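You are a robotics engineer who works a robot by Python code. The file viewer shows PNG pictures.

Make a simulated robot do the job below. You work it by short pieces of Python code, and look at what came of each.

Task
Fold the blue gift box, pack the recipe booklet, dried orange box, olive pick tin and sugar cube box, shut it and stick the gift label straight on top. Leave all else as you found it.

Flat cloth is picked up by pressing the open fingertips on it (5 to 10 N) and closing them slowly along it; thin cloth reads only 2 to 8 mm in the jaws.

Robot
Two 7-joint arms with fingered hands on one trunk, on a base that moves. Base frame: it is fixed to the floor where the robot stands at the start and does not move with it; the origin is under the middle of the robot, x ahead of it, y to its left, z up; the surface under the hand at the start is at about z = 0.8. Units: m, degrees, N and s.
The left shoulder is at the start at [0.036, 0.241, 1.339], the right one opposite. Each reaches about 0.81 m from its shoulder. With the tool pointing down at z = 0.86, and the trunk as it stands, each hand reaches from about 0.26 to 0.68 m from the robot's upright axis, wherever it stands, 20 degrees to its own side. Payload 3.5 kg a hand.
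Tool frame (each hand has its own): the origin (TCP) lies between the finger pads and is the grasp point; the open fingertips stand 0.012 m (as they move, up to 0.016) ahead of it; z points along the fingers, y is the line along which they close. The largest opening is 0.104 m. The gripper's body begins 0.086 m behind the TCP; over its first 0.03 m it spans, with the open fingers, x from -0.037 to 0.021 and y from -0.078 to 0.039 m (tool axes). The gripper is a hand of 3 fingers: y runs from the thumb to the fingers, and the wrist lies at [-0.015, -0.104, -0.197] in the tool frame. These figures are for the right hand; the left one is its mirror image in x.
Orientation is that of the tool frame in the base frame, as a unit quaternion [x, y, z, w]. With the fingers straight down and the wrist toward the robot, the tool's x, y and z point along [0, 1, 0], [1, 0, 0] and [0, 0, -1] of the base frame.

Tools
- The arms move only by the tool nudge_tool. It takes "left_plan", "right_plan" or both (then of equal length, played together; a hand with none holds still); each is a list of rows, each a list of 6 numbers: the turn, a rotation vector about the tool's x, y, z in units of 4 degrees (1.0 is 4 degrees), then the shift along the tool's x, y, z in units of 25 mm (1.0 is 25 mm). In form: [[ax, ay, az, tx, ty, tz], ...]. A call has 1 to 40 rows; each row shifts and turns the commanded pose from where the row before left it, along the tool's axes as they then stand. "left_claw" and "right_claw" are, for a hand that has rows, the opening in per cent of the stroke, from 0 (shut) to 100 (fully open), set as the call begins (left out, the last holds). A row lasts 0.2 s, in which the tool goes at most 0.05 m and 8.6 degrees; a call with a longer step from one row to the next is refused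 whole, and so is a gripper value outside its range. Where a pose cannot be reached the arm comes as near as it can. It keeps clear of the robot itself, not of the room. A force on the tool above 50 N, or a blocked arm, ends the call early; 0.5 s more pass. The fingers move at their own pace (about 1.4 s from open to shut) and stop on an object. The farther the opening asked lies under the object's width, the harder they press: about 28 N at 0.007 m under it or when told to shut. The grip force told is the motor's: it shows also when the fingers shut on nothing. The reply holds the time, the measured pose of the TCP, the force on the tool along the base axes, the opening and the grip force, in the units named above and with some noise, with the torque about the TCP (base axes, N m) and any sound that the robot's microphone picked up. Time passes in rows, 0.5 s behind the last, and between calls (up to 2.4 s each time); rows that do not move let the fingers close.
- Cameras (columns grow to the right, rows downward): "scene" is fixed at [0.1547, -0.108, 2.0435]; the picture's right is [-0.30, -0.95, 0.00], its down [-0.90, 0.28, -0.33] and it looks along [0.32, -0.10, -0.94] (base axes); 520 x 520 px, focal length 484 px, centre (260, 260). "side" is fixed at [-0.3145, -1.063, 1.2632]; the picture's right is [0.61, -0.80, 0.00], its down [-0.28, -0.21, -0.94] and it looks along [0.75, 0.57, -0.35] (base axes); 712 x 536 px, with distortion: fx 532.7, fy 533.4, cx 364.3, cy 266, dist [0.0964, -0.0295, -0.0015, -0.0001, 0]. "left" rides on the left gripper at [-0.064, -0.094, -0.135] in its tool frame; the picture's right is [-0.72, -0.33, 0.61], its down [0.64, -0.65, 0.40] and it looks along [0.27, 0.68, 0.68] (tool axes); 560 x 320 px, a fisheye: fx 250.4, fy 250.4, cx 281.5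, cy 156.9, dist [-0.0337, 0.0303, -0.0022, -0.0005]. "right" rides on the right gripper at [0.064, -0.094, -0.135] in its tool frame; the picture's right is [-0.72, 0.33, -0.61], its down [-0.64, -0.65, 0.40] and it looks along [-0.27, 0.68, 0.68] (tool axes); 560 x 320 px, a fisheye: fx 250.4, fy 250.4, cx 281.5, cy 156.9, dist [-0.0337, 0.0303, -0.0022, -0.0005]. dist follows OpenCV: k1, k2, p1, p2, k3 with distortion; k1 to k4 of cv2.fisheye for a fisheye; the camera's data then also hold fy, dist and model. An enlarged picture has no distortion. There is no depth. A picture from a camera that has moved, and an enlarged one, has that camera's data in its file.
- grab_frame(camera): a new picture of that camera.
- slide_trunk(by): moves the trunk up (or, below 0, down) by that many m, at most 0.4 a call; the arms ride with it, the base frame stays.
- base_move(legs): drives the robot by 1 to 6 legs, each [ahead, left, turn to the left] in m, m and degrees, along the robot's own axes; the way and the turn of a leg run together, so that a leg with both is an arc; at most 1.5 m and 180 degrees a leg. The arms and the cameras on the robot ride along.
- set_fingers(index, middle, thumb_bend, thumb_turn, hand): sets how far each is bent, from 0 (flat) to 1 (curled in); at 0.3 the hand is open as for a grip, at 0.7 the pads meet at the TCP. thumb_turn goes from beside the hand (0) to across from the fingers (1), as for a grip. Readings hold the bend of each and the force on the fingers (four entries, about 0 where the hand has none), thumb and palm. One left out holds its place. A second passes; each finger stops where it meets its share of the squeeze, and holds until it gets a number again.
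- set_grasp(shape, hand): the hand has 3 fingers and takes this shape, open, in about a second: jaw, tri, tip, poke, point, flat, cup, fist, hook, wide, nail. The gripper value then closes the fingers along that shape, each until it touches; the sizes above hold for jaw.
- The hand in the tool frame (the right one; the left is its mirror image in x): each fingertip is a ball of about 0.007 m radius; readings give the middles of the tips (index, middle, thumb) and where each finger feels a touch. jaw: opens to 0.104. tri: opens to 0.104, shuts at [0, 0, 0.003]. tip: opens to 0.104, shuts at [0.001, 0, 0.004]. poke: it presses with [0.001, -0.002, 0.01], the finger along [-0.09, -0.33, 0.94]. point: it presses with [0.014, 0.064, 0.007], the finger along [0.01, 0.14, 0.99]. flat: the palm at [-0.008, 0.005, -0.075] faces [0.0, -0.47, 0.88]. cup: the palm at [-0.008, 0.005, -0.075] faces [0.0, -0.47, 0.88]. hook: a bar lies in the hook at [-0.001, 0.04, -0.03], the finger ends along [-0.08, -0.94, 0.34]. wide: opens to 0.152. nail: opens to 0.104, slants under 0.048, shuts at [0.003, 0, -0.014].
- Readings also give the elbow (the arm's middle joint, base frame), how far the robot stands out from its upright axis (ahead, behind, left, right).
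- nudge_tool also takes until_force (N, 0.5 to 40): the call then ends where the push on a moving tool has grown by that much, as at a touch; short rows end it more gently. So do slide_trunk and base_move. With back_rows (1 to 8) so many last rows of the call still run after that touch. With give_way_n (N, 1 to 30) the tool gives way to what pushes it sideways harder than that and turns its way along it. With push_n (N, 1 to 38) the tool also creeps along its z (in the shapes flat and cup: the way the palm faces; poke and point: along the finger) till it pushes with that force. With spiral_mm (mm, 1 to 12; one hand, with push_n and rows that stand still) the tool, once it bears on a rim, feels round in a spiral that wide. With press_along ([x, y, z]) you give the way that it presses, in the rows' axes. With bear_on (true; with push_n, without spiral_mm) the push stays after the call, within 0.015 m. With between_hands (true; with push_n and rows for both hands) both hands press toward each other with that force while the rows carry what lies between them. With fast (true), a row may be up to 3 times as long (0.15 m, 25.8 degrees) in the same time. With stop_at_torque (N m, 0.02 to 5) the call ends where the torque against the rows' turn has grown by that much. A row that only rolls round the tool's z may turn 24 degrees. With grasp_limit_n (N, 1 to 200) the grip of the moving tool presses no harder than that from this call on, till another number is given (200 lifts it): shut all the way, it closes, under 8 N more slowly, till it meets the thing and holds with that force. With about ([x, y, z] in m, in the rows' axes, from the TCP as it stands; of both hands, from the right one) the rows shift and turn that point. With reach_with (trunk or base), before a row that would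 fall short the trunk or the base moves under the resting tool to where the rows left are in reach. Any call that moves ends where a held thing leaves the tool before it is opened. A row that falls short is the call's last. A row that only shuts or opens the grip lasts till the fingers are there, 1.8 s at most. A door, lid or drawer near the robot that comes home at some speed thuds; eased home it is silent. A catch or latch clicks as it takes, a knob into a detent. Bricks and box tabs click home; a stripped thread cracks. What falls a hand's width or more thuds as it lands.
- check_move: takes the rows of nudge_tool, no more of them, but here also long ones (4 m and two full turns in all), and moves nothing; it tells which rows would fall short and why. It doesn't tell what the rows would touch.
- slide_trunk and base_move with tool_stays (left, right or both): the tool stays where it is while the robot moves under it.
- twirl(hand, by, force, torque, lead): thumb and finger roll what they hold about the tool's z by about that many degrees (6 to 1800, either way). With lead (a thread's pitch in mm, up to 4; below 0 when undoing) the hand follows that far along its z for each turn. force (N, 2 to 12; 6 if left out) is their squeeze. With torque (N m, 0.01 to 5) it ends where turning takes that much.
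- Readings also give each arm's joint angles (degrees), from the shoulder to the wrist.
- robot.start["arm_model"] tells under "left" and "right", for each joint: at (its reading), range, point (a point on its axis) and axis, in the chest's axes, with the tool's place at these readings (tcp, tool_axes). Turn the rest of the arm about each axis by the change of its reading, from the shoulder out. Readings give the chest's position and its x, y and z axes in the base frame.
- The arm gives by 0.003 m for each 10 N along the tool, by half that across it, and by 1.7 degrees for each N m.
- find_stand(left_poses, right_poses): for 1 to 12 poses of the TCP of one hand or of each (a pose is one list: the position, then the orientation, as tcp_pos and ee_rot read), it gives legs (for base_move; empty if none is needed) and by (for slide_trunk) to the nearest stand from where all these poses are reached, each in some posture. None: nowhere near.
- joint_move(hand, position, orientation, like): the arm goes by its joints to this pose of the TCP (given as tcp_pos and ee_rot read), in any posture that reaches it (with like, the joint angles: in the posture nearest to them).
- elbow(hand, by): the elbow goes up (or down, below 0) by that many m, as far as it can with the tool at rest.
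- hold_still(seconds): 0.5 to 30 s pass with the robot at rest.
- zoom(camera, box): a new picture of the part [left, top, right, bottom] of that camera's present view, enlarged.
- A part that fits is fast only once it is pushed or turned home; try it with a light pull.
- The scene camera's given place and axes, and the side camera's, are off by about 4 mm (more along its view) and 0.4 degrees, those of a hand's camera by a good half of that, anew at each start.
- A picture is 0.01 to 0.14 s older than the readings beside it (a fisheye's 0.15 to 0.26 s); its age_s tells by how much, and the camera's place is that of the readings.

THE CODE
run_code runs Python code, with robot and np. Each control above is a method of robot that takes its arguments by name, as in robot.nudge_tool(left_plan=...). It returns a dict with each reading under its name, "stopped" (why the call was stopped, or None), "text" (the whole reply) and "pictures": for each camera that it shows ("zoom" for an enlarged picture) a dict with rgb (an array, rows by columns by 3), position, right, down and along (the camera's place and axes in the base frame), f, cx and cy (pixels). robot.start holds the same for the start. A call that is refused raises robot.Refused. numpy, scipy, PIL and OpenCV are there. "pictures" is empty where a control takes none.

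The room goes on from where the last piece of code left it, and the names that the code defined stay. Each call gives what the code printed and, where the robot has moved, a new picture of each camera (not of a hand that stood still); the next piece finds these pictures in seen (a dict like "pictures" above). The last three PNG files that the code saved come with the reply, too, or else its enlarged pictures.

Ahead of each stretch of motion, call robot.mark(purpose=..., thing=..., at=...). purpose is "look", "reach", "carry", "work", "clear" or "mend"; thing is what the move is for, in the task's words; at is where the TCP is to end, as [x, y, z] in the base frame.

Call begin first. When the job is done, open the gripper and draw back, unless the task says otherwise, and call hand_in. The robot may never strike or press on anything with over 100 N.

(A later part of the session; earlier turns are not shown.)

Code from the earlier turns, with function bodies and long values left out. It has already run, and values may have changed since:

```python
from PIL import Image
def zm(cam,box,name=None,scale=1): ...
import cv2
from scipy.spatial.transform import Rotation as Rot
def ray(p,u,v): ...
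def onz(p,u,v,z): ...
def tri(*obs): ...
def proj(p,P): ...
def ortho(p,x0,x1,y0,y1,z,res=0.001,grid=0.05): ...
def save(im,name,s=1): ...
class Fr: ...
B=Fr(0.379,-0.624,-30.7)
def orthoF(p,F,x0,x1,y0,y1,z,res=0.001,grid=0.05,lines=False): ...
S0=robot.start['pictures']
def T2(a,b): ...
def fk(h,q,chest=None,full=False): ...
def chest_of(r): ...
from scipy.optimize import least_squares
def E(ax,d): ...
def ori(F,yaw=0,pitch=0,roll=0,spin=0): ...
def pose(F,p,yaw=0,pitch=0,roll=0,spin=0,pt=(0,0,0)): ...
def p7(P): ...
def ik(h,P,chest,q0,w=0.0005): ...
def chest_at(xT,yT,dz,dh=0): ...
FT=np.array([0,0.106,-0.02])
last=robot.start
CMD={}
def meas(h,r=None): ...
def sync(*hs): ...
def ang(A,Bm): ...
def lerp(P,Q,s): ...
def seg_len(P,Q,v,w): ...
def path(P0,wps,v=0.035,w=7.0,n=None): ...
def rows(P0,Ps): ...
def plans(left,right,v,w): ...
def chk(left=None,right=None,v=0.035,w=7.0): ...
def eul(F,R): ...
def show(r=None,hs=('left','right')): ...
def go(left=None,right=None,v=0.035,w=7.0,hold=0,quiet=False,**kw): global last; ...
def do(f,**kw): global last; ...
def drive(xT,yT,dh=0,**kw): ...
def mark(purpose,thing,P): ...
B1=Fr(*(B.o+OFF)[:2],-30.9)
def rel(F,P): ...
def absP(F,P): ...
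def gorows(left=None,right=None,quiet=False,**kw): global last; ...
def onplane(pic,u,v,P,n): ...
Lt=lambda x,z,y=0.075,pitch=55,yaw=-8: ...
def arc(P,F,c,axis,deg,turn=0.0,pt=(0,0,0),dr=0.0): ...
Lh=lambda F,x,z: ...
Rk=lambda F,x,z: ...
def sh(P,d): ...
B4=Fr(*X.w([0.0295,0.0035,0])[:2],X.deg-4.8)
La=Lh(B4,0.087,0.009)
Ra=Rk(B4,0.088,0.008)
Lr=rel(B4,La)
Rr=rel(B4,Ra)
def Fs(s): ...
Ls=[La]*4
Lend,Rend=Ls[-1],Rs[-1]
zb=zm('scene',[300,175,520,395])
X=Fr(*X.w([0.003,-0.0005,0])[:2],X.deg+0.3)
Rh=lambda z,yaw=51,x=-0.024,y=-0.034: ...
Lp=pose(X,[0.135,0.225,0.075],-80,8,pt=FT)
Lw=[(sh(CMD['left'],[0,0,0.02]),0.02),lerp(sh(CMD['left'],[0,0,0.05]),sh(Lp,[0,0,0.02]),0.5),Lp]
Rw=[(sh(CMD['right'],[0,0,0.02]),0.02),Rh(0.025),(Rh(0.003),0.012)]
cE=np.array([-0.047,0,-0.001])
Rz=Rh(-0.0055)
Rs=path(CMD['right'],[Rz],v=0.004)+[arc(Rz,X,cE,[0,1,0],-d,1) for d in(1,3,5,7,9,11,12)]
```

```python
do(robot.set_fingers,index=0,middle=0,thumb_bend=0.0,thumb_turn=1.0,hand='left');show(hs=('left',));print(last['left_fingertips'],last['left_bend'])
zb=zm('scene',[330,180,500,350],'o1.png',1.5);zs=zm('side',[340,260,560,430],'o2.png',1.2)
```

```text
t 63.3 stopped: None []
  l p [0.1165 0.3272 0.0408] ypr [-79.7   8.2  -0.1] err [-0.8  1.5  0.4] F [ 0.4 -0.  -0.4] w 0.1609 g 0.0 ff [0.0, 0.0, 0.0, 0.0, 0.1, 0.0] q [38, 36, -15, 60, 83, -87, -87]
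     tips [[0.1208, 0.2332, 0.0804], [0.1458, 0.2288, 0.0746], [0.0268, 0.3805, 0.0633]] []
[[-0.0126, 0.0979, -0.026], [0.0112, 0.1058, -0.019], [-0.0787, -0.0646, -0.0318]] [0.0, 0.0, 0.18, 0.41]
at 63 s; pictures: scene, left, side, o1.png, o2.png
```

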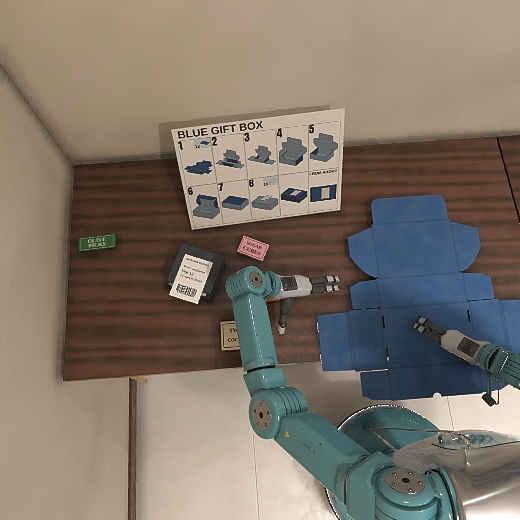

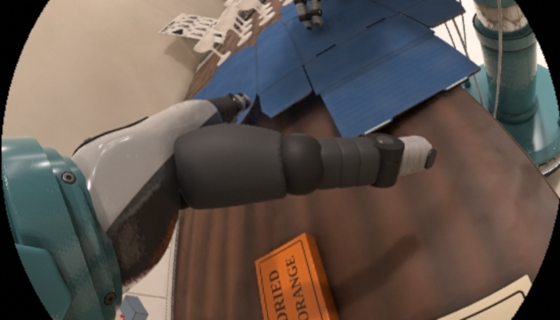

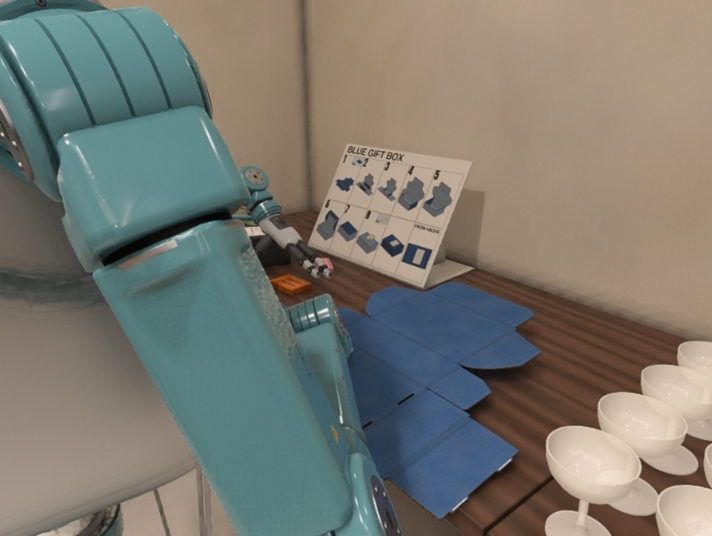

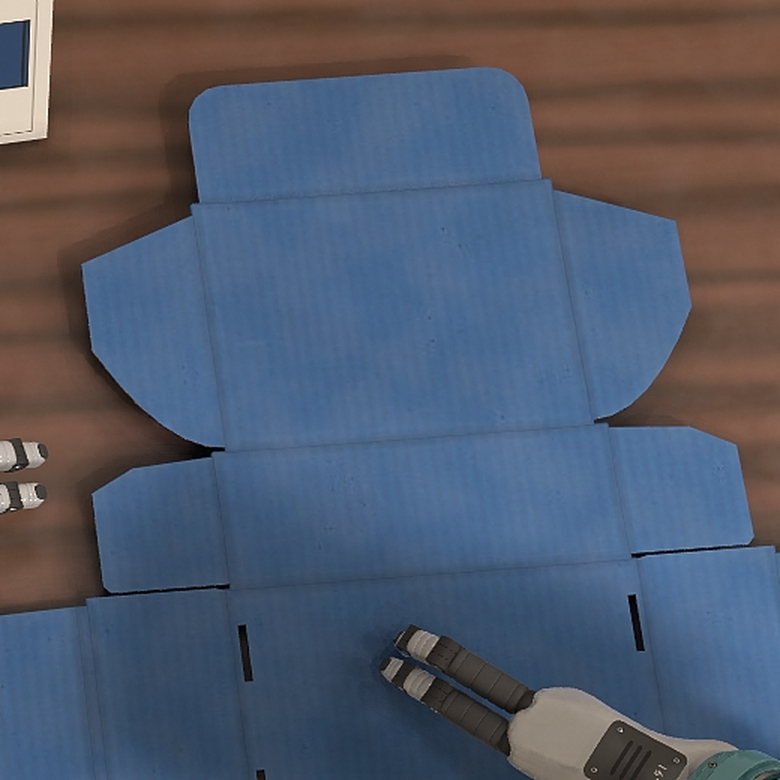

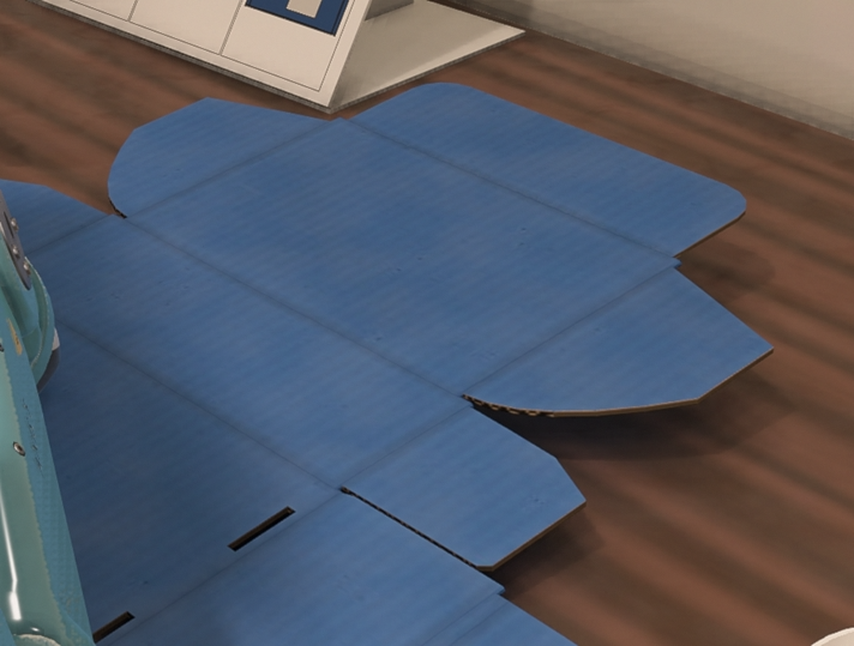

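```python
def o2w(c,r): return B.w([0.42-r*0.0005,0.32-c*0.0005,0])
obs={'scene':[((416,761),(0.041,0.113)),((862,761),(0.041,-0.113)),((862,923),(-0.041,-0.113)),((286,291),(0.2775,0.179)),((993,294),(0.2775,-0.179)),((79,699),(0.072,0.2847)),((78,984),(-0.072,0.2847)),((426,230),(0.309,0.1085)),((855,231),(0.309,-0.1085)),((1033,686),(0.079,-0.1995)),((1032,998),(-0.079,-0.1995))],
'side':[((415,768),(0.041,0.113)),((414,932),(-0.041,0.113)),((869,772),(0.041,-0.113)),((868,935),(-0.041,-0.113)),((284,296),(0.2775,0.179)),((1004,302),(0.2775,-0.179)),((71,705),(0.072,0.2847)),((69,991),(-0.072,0.2847)),((1213,714),(0.072,-0.2847)),((1212,999),(-0.072,-0.2847)),((428,234),(0.309,0.1085)),((865,237),(0.309,-0.1085))]}
CAL={}
def corr(p,x):
    q=dict(p);Rm=Rot.from_rotvec(x[3:]).as_matrix();q['position']=np.array(p['position'])+x[:3]
    for k in('right','down','along'): q[k]=Rm@np.array(p[k])
    return q
for cam,ob in obs.items():
    p=S0[cam];uv=np.array([proj(p,o2w(*a)) for a,b in ob]);Pm=np.array([B1.w([*b,0.002]) for a,b in ob])
    Ax=np.array([p['right'],p['down'],p['along']])
    f=lambda x:np.r_[((proj(corr(p,x),Pm)-uv)/0.3).ravel(),Ax@x[:3]/[0.004,0.004,0.012],x[3:]/0.007]
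    s=least_squares(f,np.zeros(6));CAL[cam]=s.x;print(cam,s.x.round(4),np.abs(s.fun[:-6]).max()*0.3)
def zm(cam,box,name=None,scale=1):
    z=robot.zoom(camera=cam,box=box)['pictures']['zoom']
    if name: save(z['rgb'],name,scale)
    return corr(z,CAL[cam]) if cam in CAL else z
def pic(cam):
    z=robot.grab_frame(camera=cam)['pictures'][cam]
    return corr(z,CAL[cam]) if cam in CAL else z
zb=corr(zb,CAL['scene']);zs=corr(zs,CAL['side'])
for nm,a,b in[('flapL',(82,264),(209,98)),('flapL2',(91,350),(134,129)),('flapR',(676,221),(772,348)),('earR',(737,444),(585,500)),('backR',(633,557),(342,488)),('slotRB',(635,622),(262,528))]:
    x,e=tri((zb,a[0]/1.5,a[1]/1.5),(zs,b[0]/1.2,b[1]/1.2));print(nm,X.l(x).round(4),e)
# hinged model: name: (parent, hinge point, axis, outline in the flat blank)
a_,b_=0.078,0.119
PAN={'base':(None,None,None,[(a_,b_),(a_,-b_),(-a_,-b_),(-a_,b_)]),
 'front':('base',(-a_,0),(0,1),[(-a_,.1165),(-.158,.1165),(-.158,-.1165),(-a_,-.1165)]),
 'back':('base',(a_,0),(0,-1),[(a_,.1165),(.157,.1165),(.157,-.1165),(a_,-.1165)]),
 'lid':('back',(.157,0),(0,-1),[(.157,.1085),(.309,.1085),(.309,-.1085),(.157,-.1085)]),
 'tuck':('lid',(.309,0),(0,-1),[(.309,.104),(.364,.104),(.378,.098),(.384,.084),(.384,-.084),(.378,-.098),(.364,-.104),(.309,-.104)])}
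for n,s in(('L',1),('R',-1)):
    PAN['fe'+n]=('front',(0,s*.1165),(s,0),[(-.081,s*.1165),(-.081,s*.1895),(-.139,s*.1895),(-.152,s*.165),(-.155,s*.1165)])
    PAN['be'+n]=('back',(0,s*.1165),(s,0),[(.081,s*.1165),(.081,s*.1895),(.139,s*.1895),(.152,s*.165),(.155,s*.1165)])
    PAN['out'+n]=('base',(0,s*b_),(s,0),[(.079,s*b_),(.079,s*.1995),(-.079,s*.1995),(-.079,s*b_)])
    PAN['sp'+n]=('out'+n,(0,s*.1995),(s,0),[(.074,s*.1995),(.074,s*.2065),(-.074,s*.2065),(-.074,s*.1995)])
    PAN['in'+n]=('sp'+n,(0,s*.2065),(s,0),[(.074,s*.2065),(.072,s*.2847),(-.072,s*.2847),(-.074,s*.2065)])
    PAN['df'+n]=('lid',(0,s*.1085),(s,0),[(.159,s*.1085),(.165,s*.127),(.18,s*.148),(.2,s*.165),(.223,s*.179),(.2775,s*.179),(.302,s*.1085)])
def xf(n,A):
    par,c,ax,_=PAN[n]
    if par is None:
        Rm=E('y',-A.get('rock',0));c=np.array([-0.047,0,0]);return Rm,c-Rm@c+[0,0,0.002]
    Rp,tp=xf(par,A);Rm=Rot.from_rotvec(np.array([*ax,0.])*np.radians(A.get(n,0))).as_matrix();c=np.array([*c,0.])
    return Rp@Rm,tp+Rp@(c-Rm@c)
def mp(n,xy,A,dz=0):
    Rm,t=xf(n,A);return Rm@np.array([xy[0],xy[1],dz])+t
def overlay(p,F,A,name,scale=1,only=None):
    im=np.array(Image.fromarray(p['rgb']).resize((int(p['rgb'].shape[1]*scale),int(p['rgb'].shape[0]*scale)),Image.LANCZOS))
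    for n in only or PAN:
        P=np.array([mp(n,q,A) for q in PAN[n][3]]);P=np.concatenate([np.linspace(P[i],P[(i+1)%len(P)],8) for i in range(len(P))])
        cv2.polylines(im,[np.round(proj(p,F.w(P))*scale*8).astype(np.int32)],True,(255,255,0),1,cv2.LINE_AA,3)
    save(im,name)
def fitA(F,A,free,obs,fpose=False):
    """obs: (picture, scale, panel, xy, (u,v))"""
    def unpack(x):
        A2=dict(A);A2.update(zip(free,x[:len(free)]))
        return (Fr(*F.w([x[-3]/1000,x[-2]/1000,0])[:2],F.deg+x[-1]) if fpose else F),A2
    def f(x):
        F2,A2=unpack(x);r=[]
        for p,k,n,xy,uv in obs:
            o,d=ray(p,uv[0]/k,uv[1]/k);v=F2.w(mp(n,xy,A2))-o;r.append((v-d*(v@d))*1000)
        return np.concatenate(r)
    s=least_squares(f,np.r_[[A.get(n,0) for n in free],[0,0,0] if fpose else []])
    F2,A2=unpack(s.x);print({n:round(A2[n],1) for n in free},s.x[-3:].round(1) if fpose else '','res mm',np.linalg.norm(s.fun.reshape(-1,3),axis=1).round(1));return F2,A2
X2,A=fitA(X,{},['rock','back','lid'],[(zb,1.5,'dfL',(.2775,.179),(82,264)),(zs,1.2,'dfL',(.2775,.179),(209,98)),(zb,1.5,'dfR',(.2775,-.179),(676,221)),(zs,1.2,'dfR',(.2775,-.179),(772,348)),(zb,1.5,'beR',(.139,-.1895),(737,444)),(zs,1.2,'beR',(.139,-.1895),(585,500)),(zb,1.5,'base',(.041,-.113),(635,622)),(zs,1.2,'base',(.041,-.113),(262,528)),(zb,1.5,'base',(.041,.113),(246,653))],True)
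do(robot.grab_frame,camera='left');print(last.get('left_bend'),last.get('left_fingertips'))
```

```text
scene [-0.0057  0.0024  0.0195 -0.0003  0.0043 -0.0032] 0.22756272124689758
side [-0.0051 -0.0067  0.0049 -0.0037  0.0008  0.001 ] 0.5836410102729133
flapL [0.2724 0.1767 0.0364] [0.0004, 0.0004]
flapL2 [0.2195 0.1779 0.0319] [0.0003, 0.0003]
flapR [ 0.2712 -0.1806  0.0377] [0.0004, 0.0004]
earR [ 0.1345 -0.191   0.0251] [0.0003, 0.0003]
backR [ 0.0747 -0.1195  0.0184] [0.0007, 0.0007]
slotRB [ 0.0374 -0.1142  0.0135] [0.0002, 0.0002]
{'rock': np.float64(7.6), 'back': np.float64(-1.3), 'lid': np.float64(-1.8)} [-3.3 -1.6 -0. ] res mm [0.6 0.8 0.6 1.  0.5 0.2 0.7 0.4 0.4]
None None
at 63 s; pictures: none, as the robot has not moved
```

```python
X=Fr(*X.w([-0.003,-0.0016,0])[:2],X.deg);FR=X
PT=np.array([0,0.102,-0.0225])
def Lb(th,s,y,yaw,pitch):
    t=np.radians(th);d=0.011+0.012*np.sin(t)
    return pose(X,[0.078+s*np.cos(t)+d*np.sin(t),y,0.002+s*np.sin(t)-d*np.cos(t)],yaw,pitch,pt=PT)
L1=pose(X,[0.215,0.215,0.035],-65,-3,pt=PT);L2=pose(X,[0.24,0.148,0.028],-63,-3,pt=PT)
Rr=[arc(CMD['right'],X,np.array([-0.044,0,-0.001]),[0,1,0],-4,1)]
stageA=[Lb(22,.16,.145,-66,0),Lb(32,.155,.135,-72,6),Lb(45,.15,.12,-80,12)]
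stageB=[Lb(60,.14,.10,-87,14),Lb(75,.13,.09,-90,14),Lb(90,.12,.085,-92,14),Lb(102,.11,.085,-93,14),Lb(114,.10,.085,-94,14)]
chk(left=[L1,L2]+stageA+stageB)
mark('reach','blue gift box: back wall',L2)
go(left=[L1,(L2,0.02)],right=Rr)
zm('scene',[290,200,420,330],'o1.png',1.2)
zm('left',[170,40,370,200],'o2.png',1.2)
```

```text
CHECK 13 every row is in reach
left fingertips at the last pose, as now bent (base frame): [[0.3, -0.517, 0.906], [0.319, -0.533, 0.901], [0.283, -0.346, 0.871]]
t 65.2 stopped: None []
  l p [0.1912 0.2418 0.0099] ypr [-62.7  -3.1  -0.4] err [-2.  2. -1.] F [-0.6  0.6  0. ] w 0.1631 g 0.4 ff [0.3, 0.0, 0.0, 0.1, 0.0, 0.0] q [48, 22, -25, 53, 62, -71, -62]
     tips [[0.226, 0.148, 0.0319], [0.2502, 0.1523, 0.0231], [0.1542, 0.3091, 0.0209]] []
  r p [-0.0219 -0.0326  0.0013] ypr [ 51.9  10.3 -15.5] err [-1.2 -0.2  0.3] F [0.6 0.1 2.8] w 0.1512 g 0.0 ff [0.1, 0.1, 0.0, 0.0, 2.3, 0.0] q [13, 27, -56, 118, -2, -53, 11]
     tips [[0.0185, 0.0353, 0.0287], [0.0324, 0.025, 0.0316], [-0.0778, -0.0972, 0.0006]] [('right_touch', [None, None, [0.0016, -0.0836, -0.0092]])]
at 65 s; pictures: scene, right, left, side, o1.png, o2.png
```

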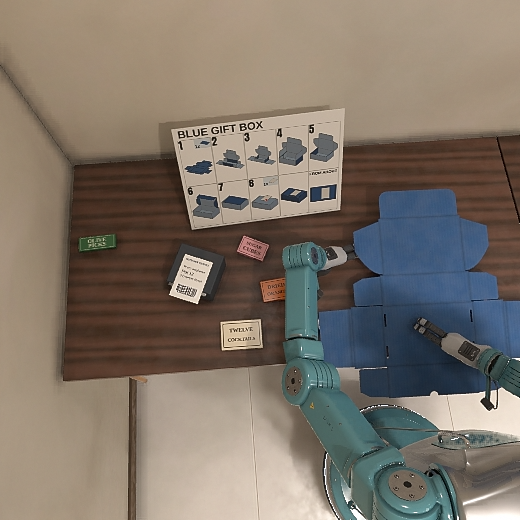

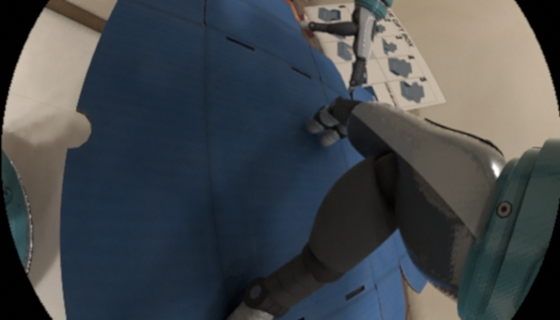

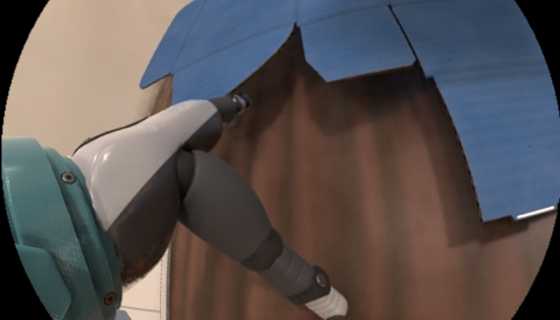

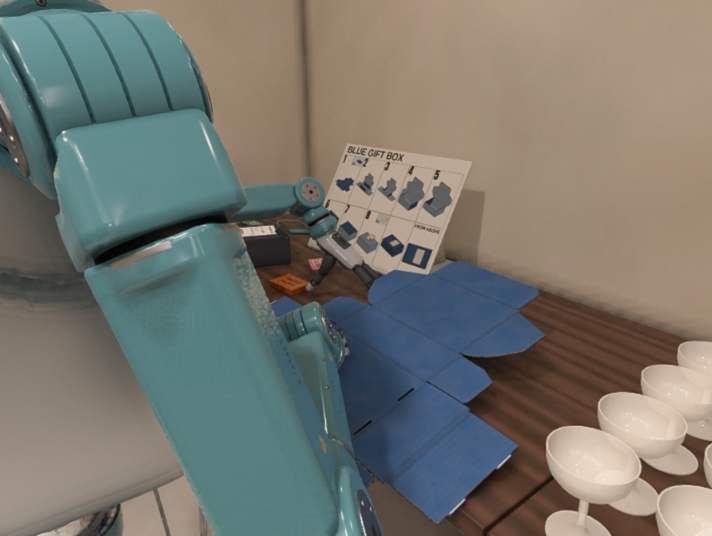

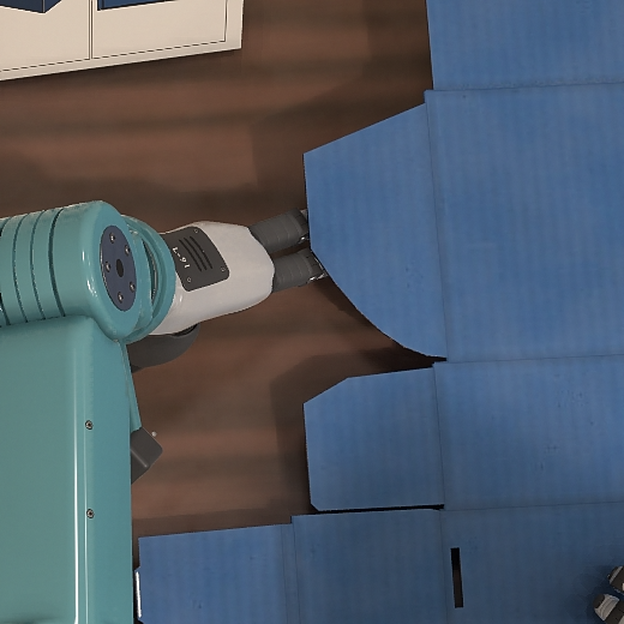

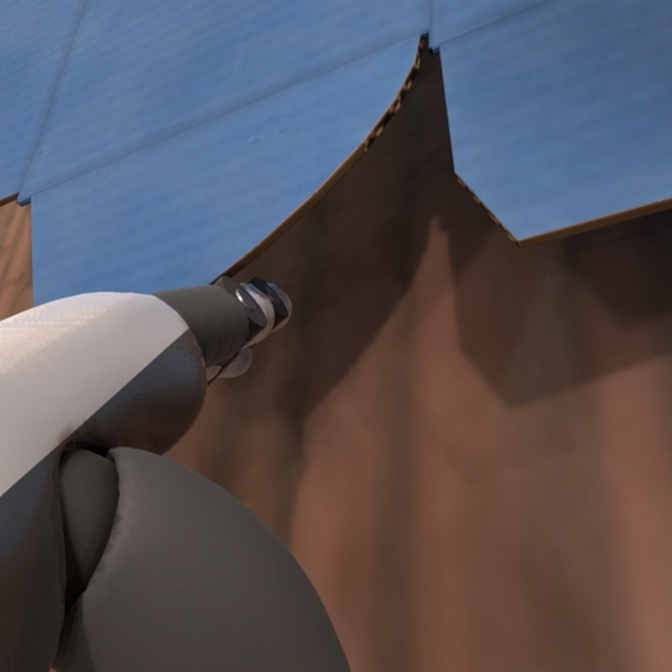

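```python
cE=np.array([-0.044,0,-0.001])
Rh2=lambda z:pose(X,[0.0105,-0.026,z],72,0.9,-3)
Ra=arc(Rh2(0.002),X,cE,[0,1,0],-11,1)
mark('work','blue gift box: back wall',Rh2(-0.0055))
go(right=[(sh(CMD['right'],[0,0,0.007]),0.005),Ra,(Rh2(-0.0055),0.006)])
c=CMD['right']
gorows(right=[c]*6,push_n=14,bear_on=True)
CMD['right']=(meas('right')[0],c[1])
mark('work','blue gift box: back wall',stageB[-1])
go(left=stageA,v=0.014,w=4,hold=2)
show(hs=('right',))
```

```text
t 67.3 stopped: None []
  r p [ 0.0106 -0.0237 -0.0046] ypr [72.   0.8 -2.8] err [0.1 2.3 0.9] F [-0.2  1.3  1. ] w 0.1515 g 0.1 ff [0.0, 0.4, 0.0, 0.0, 0.9, 0.1] q [40, 29, -66, 101, 48, -53, -14]
     tips [[0.0293, 0.0562, 0.0113], [0.0462, 0.0518, 0.0102], [-0.0162, -0.1036, 0.0094]] [('right_touch', [None, [-0.0069, 0.0868, -0.0056], [0.0004, -0.0844, -0.0088]])]
t 68.6 stopped: None []
  r p [ 0.0108 -0.0241 -0.006 ] ypr [72.   0.8 -3. ] err [0. 0. 0.] F [-1.9 -2.7 15.1] w 0.1519 g 0.0 ff [0.1, 6.6, 0.0, 0.0, 7.8, 0.0] q [39, 28, -66, 100, 48, -52, -15]
     tips [[0.0294, 0.0559, 0.0099], [0.046, 0.0526, 0.0099], [-0.0159, -0.1033, 0.0087]] [('right_touch', [None, [-0.0064, 0.0885, -0.0073], [0.0005, -0.0836, -0.0104]])]
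t 71.2 stopped: None []
  l p [0.1806 0.2149 0.0504] ypr [-79.8  12.3  -0.1] err [-0.7  1.2 -0.7] F [-0.3 -0.5 -0.3] w 0.161 g 0.0 ff [0.1, 0.0, 0.0, 0.0, 0.1, 0.0] q [50, 22, -19, 48, 78, -82, -84]
     tips [[0.1853, 0.1261, 0.0945], [0.2093, 0.1191, 0.0915], [0.1649, 0.2902, 0.0407]] []
t 71.2 stopped: None []
  r p [ 0.0106 -0.0238 -0.0056] ypr [72.1  1.  -3.1] err [-0.3  0.2  0.4] F [-2.3 -2.4 13.6] w 0.1519 g 0.1 ff [0.1, 6.2, 0.1, 0.0, 7.5, 0.0] q [39, 28, -66, 100, 48, -52, -15]
     tips [[0.0289, 0.0561, 0.0105], [0.0465, 0.0516, 0.0098], [-0.0151, -0.1034, 0.0078]] [('right_touch', [None, [-0.0069, 0.0883, -0.0066], [-0.0008, -0.0843, -0.0106]])]
at 71 s; pictures: scene, right, left, side
```

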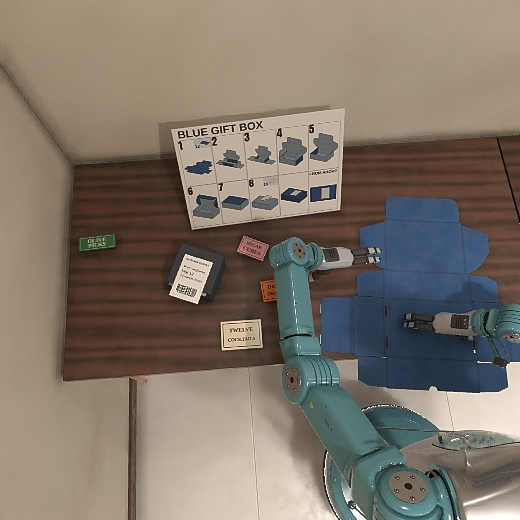

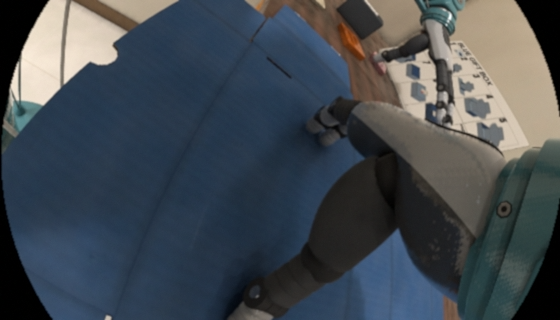

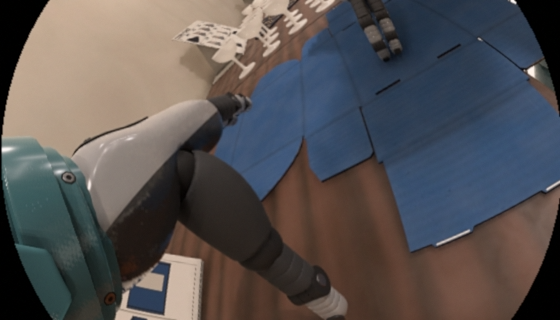

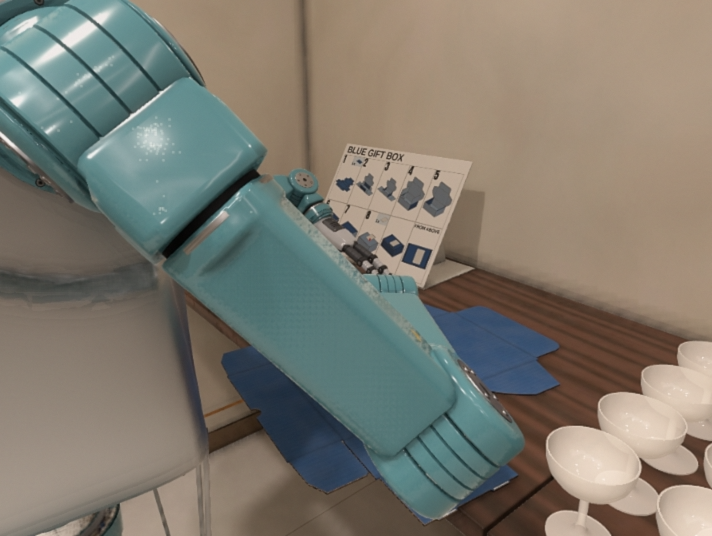

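```python
zb=zm('scene',[300,175,520,395])
save(orthoF(zb,X,-0.22,0.42,-0.34,0.32,0.002,0.0007),'o1.png')
print(last['right_elbow'],X.l(last['right_elbow']))
```

```text
[-0.0149, -0.9069, 1.0116] [-0.17076813 -0.35997151  0.2116    ]
at 71 s; pictures: o1.png
```

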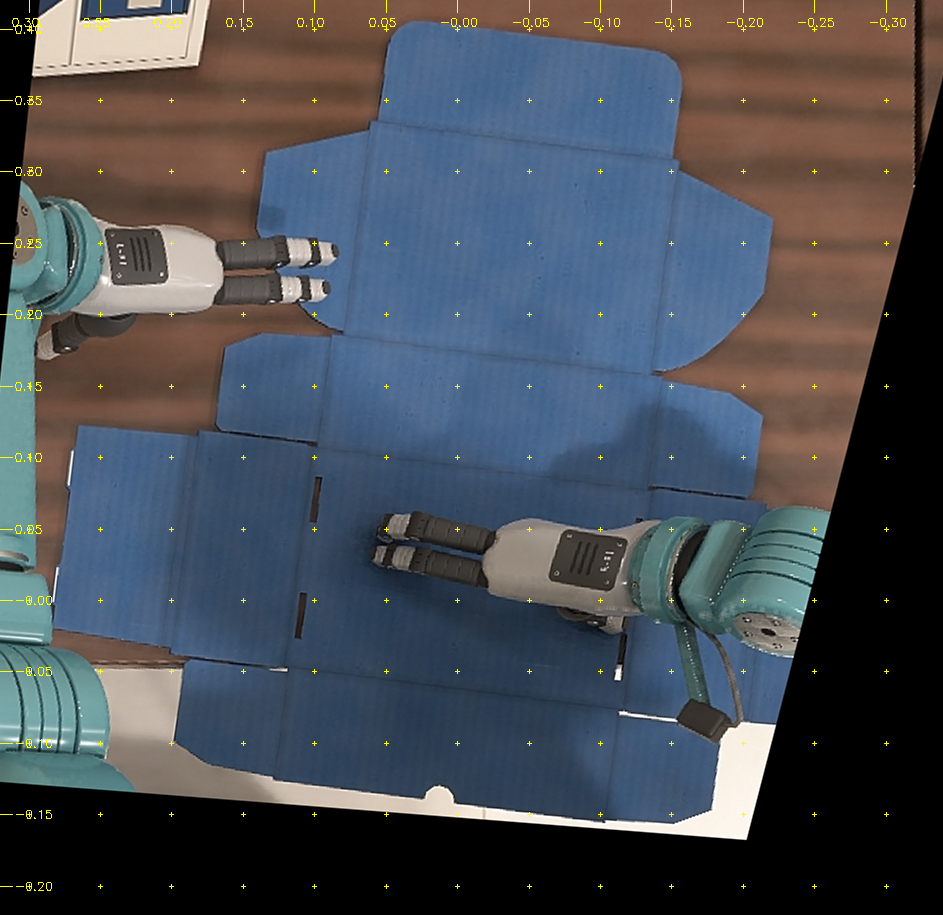

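```python
B5=Fr(*X.w([0.0154,-0.0083,0])[:2],X.deg-7.5)
MT=np.array([0.0112,0.1058,-0.019])
Lm=lambda p:pose(X,p,-65,-12,pt=MT)
e0=X.l(B5.w([0.072+0.016,0.228,0]));print(e0)
CMD['right']=(CMD['right'][0]+[0,0,-0.004],CMD['right'][1])
Rh=lambda z,yaw=51,x=-0.024,y=-0.040:pose(X,[x,y,z],yaw,0.9,-3)
mark('mend','blue gift box',Lm([0.078,0.222,0.007]))
go(left=[Lm([e0[0]+0.01,e0[1],0.04]),(Lm([e0[0],e0[1],0.012]),0.012)],right=[(sh(CMD['right'],[0,0,0.014]),0.008),Rh(0.006)],v=0.03)
sync('right')
Ls=[Lm([e0[0],e0[1],0.009])]*4+[Lm([x,e0[1]+(0.222-e0[1])*(e0[0]-x)/(e0[0]-0.076),0.009]) for x in np.linspace(e0[0],0.076,12)[1:]]
gorows(left=Ls,push_n=3)
Lend=Ls[-1]
zb=zm('scene',[300,175,520,395])
save(orthoF(zb,X,-0.22,0.42,-0.34,0.32,0.002,0.0007),'o1.png')
```

```text
[0.13240712 0.20626312 0.        ]
t 73.7 stopped: None []
  l p [0.0764 0.3005 0.0169] ypr [-64.8 -11.6  -0.2] err [-0.4  1.6  1.5] F [ 0.2 -0.3  0.2] w 0.161 g 0.1 ff [0.0, 0.1, 0.0, 0.0, 0.0, 0.0] q [27, 39, -21, 88, 62, -80, -49]
     tips [[0.1082, 0.2066, 0.0216], [0.1323, 0.208, 0.0143], [0.043, 0.3668, 0.0391]] []
  r p [-0.0246 -0.0403  0.0047] ypr [51.   0.8 -2.7] err [-0.6 -0.3 -1.3] F [-0.2  0.1  0.9] w 0.1517 g 0.0 ff [0.0, 0.1, 0.0, 0.1, 0.0, 0.0] q [26, 30, -60, 116, 22, -61, 14]
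     tips [[0.0215, 0.0277, 0.0206], [0.0362, 0.0171, 0.0198], [-0.0774, -0.1038, 0.0175]] []
t 77.2 stopped: None []
  l p [0.0224 0.3164 0.0097] ypr [-64.5 -10.1   0.2] err [0. 0. 0.] F [ 2.2 -1.9  8.2] w 0.161 g 3.9 ff [0.0, 8.1, 0.0, 0.1, 0.0, 0.0] q [13, 45, -15, 100, 65, -75, -48]
     tips [[0.0547, 0.2228, 0.0168], [0.0763, 0.2258, 0.0076], [-0.0117, 0.383, 0.0301]] [('left_touch', [None, [0.0099, 0.1036, -0.0125], None])]
at 77 s; pictures: scene, right, left, side, o1.png
```

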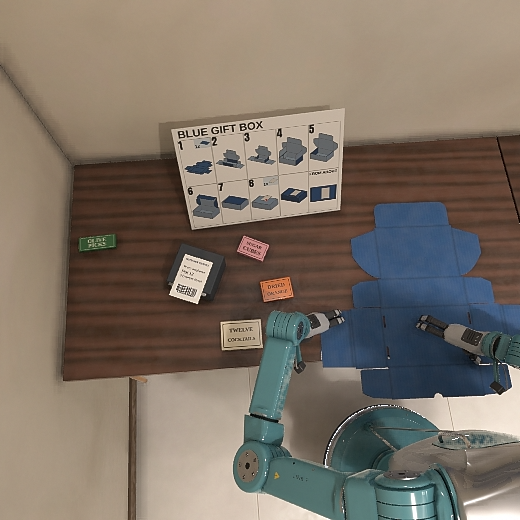

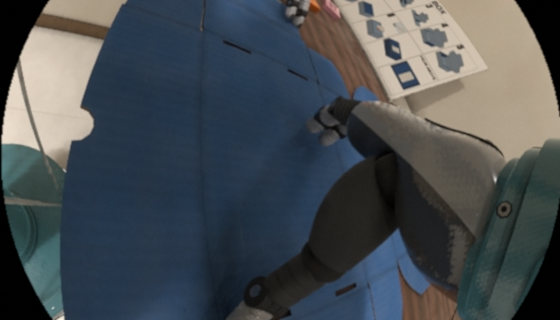

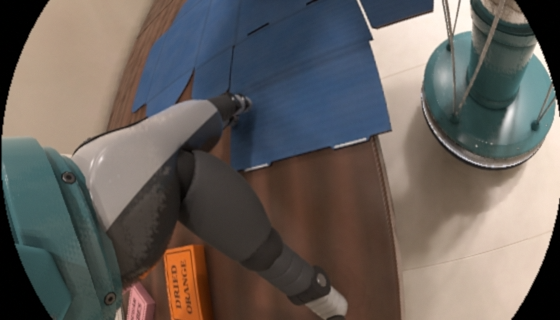

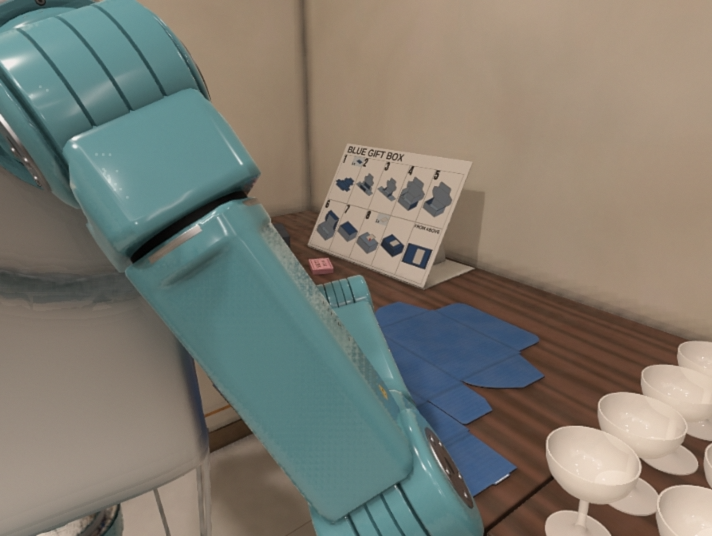

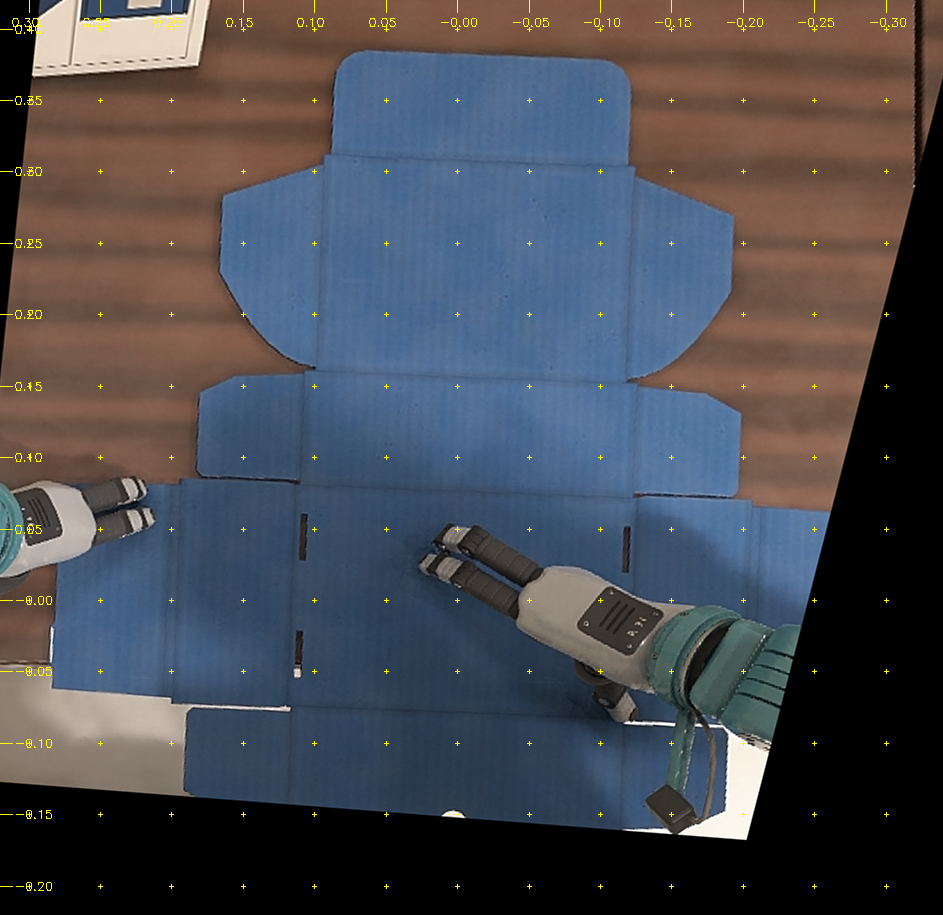

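```python
XT=X  # frame square to the table; its edge is at x=-0.045
X=Fr(*X.w([-0.001,-0.0034,0])[:2],X.deg-2.2);FR=X
CMD['left']=(meas('left')[0]+[0,0,-0.004],Lend[1])
cE=np.array([-0.045,0,-0.001])
Rflat=pose(XT,[-0.026,-0.038,-0.009],51,0.9,-3)
L1=pose(X,[0.20,0.215,0.04],-65,-3,pt=PT);L2=pose(X,[0.245,0.142,0.028],-65,-3,pt=PT)
Ls=path(CMD['left'],[(sh(CMD['left'],[0,0,0.03]),0.012),L1],v=0.02,n=11)
Rs=[CMD['right']]+path(CMD['right'],[Rflat],n=4)+[arc(Rflat,XT,cE,[0,1,0],-d,1) for d in(1.5,4,6.5,9,11,12.5)]
mark('reach','blue gift box: back wall',L2)
gorows(left=Ls,right=Rs)
zb=zm('scene',[330,180,500,350],'o1.png',1.2);zs=zm('side',[340,250,560,420],'o2.png',1.0)
```

```text
t 79.9 stopped: None []
  l p [0.1535 0.3087 0.0221] ypr [-64.7  -3.1  -0.2] err [-2.9  0.3 -0.8] F [-0.5  0.6  0.6] w 0.161 g 0.1 ff [0.0, 0.0, 0.0, 0.1, 0.0, 0.1] q [44, 30, -22, 58, 68, -77, -69]
     tips [[0.1848, 0.2164, 0.0412], [0.2089, 0.2166, 0.035], [0.1189, 0.3772, 0.0332]] []
  r p [-0.0217 -0.0361 -0.0023] ypr [ 54.1   8.1 -13. ] err [ 0.7 -0.6  2.4] F [-0.3 -0.5  8.5] w 0.1519 g 0.0 ff [0.0, 1.6, 0.1, 0.0, 6.9, 0.1] q [19, 30, -61, 118, 2, -55, 16]
     tips [[0.0171, 0.0338, 0.0224], [0.032, 0.0247, 0.0258], [-0.0742, -0.103, 0.0005]] [('right_touch', [None, [-0.0072, 0.089, -0.0071], [-0.0005, -0.0842, -0.0087]])]
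at 80 s; pictures: scene, right, left, side, o1.png, o2.png
```

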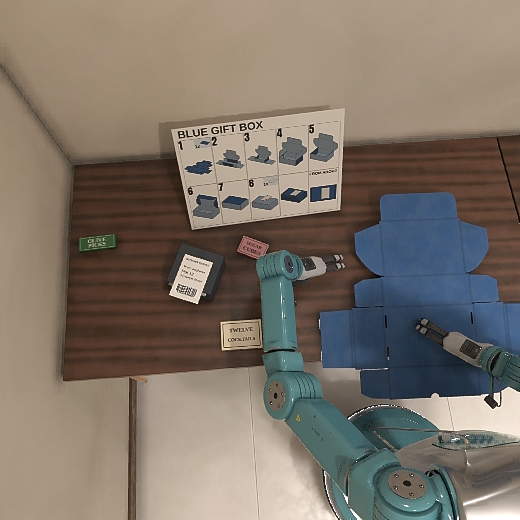

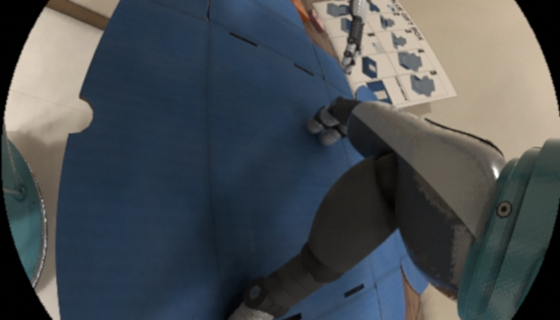

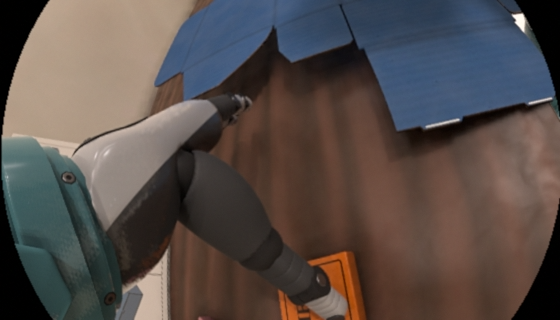

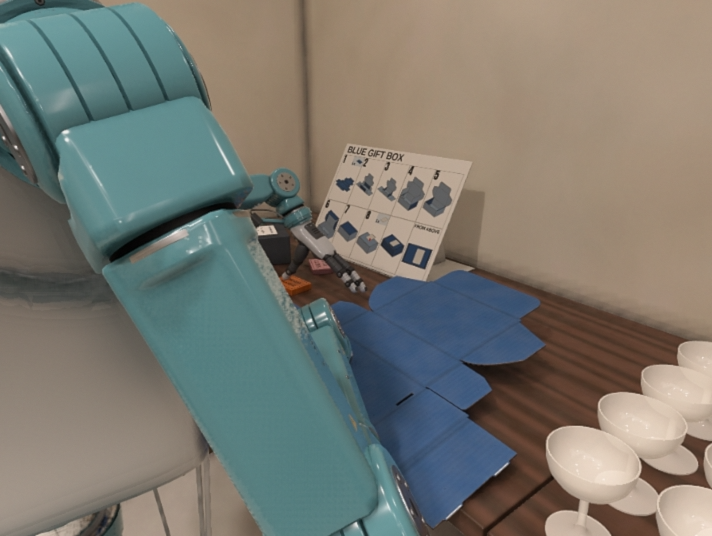

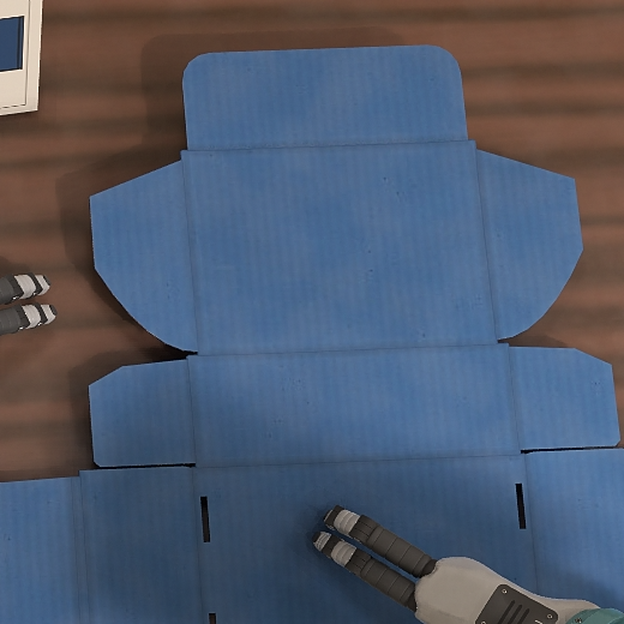

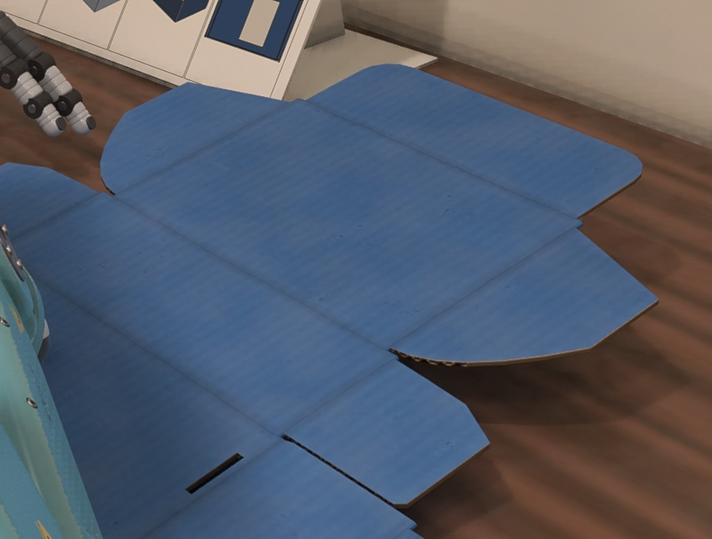

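```python
X2,A=fitA(X,{},['rock','back','lid'],[(zb,1.2,'dfL',(.2775,.179),(90,197)),(zs,1,'dfL',(.2775,.179),(188,83)),(zb,1.2,'dfR',(.2775,-.179),(575,179)),(zs,1,'dfR',(.2775,-.179),(657,300)),(zb,1.2,'beR',(.139,-.1895),(612,365)),(zs,1,'beR',(.139,-.1895),(488,441)),(zb,1.2,'base',(.041,-.113),(520,506)),(zs,1,'base',(.041,-.113),(215,473)),(zb,1.2,'base',(.041,.113),(205,519))],True)
print(mp('dfL',(.245,.179),A))
X=X2;FR=X
L2=pose(X,[0.245,0.165,0.028],-68,-3,pt=PT);L3=pose(X,[0.248,0.128,0.026],-70,0,pt=PT)
go(left=[L2,L3],v=0.02)
Rflat2=pose(XT,[-0.024,-0.037,-0.010],51,0.0,-2)
mark('work','blue gift box: back wall',L3)
go(right=[Rflat2],w=2.5)
show(hs=('left',))
zm('left',[170,40,370,200],'o2.png',1.2);zb=zm('scene',[330,180,500,350],'o1.png',1.2)
```

```text
{'rock': np.float64(10.8), 'back': np.float64(0.9), 'lid': np.float64(-2.4)} [-1.9  0.   0.1] res mm [0.8 1.2 0.4 1.3 0.3 0.2 0.4 0.8 0.2]
[0.23998577 0.179      0.05566622]
t 81.6 stopped: None []
  l p [0.209 0.225 0.002] ypr [-69.9   0.1  -0.2] err [-4.1  1.1 -1.5] F [ 0.1  0.1 -1. ] w 0.1628 g 0.5 ff [1.0, 0.0, 0.0, 0.0, 0.0, 0.0] q [60, 14, -25, 26, 67, -70, -84]
     tips [[0.2296, 0.1294, 0.0303], [0.2556, 0.1291, 0.0209], [0.1805, 0.2967, 0.0088]] [('left_touch', [[-0.0132, 0.0612, -0.0699], None, None])]
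t 83.4 stopped: None []
  r p [-0.0187 -0.0348 -0.0049] ypr [53.   1.1 -2.4] err [ 1.2 -0.3  5.1] F [-2.5 -4.4 11.6] w 0.1519 g 0.1 ff [0.0, 8.3, 0.0, 0.1, 3.2, 0.0] q [26, 29, -60, 113, 21, -60, 13]
     tips [[0.025, 0.0346, 0.0114], [0.0392, 0.0252, 0.0098], [-0.0702, -0.1015, 0.01]] [('right_touch', [None, [-0.0057, 0.0871, -0.006], [0.0007, -0.084, -0.0089]])]
t 83.4 stopped: None []
  l p [0.2089 0.2251 0.002 ] ypr [-69.9  -0.    0. ] err [-4.2  1.3 -1.5] F [ 0.4  1.1 -2.5] w 0.1662 g 1.5 ff [2.1, 0.0, 0.0, 0.0, 0.1, 0.0] q [60, 14, -25, 26, 67, -70, -84]
     tips [[0.2321, 0.1263, 0.033], [0.2555, 0.1292, 0.0207], [0.1804, 0.2969, 0.0089]] [('left_touch', [[-0.0137, 0.0694, -0.0614], None, None])]
at 84 s; pictures: scene, right, left, side, o2.png, o1.png
```

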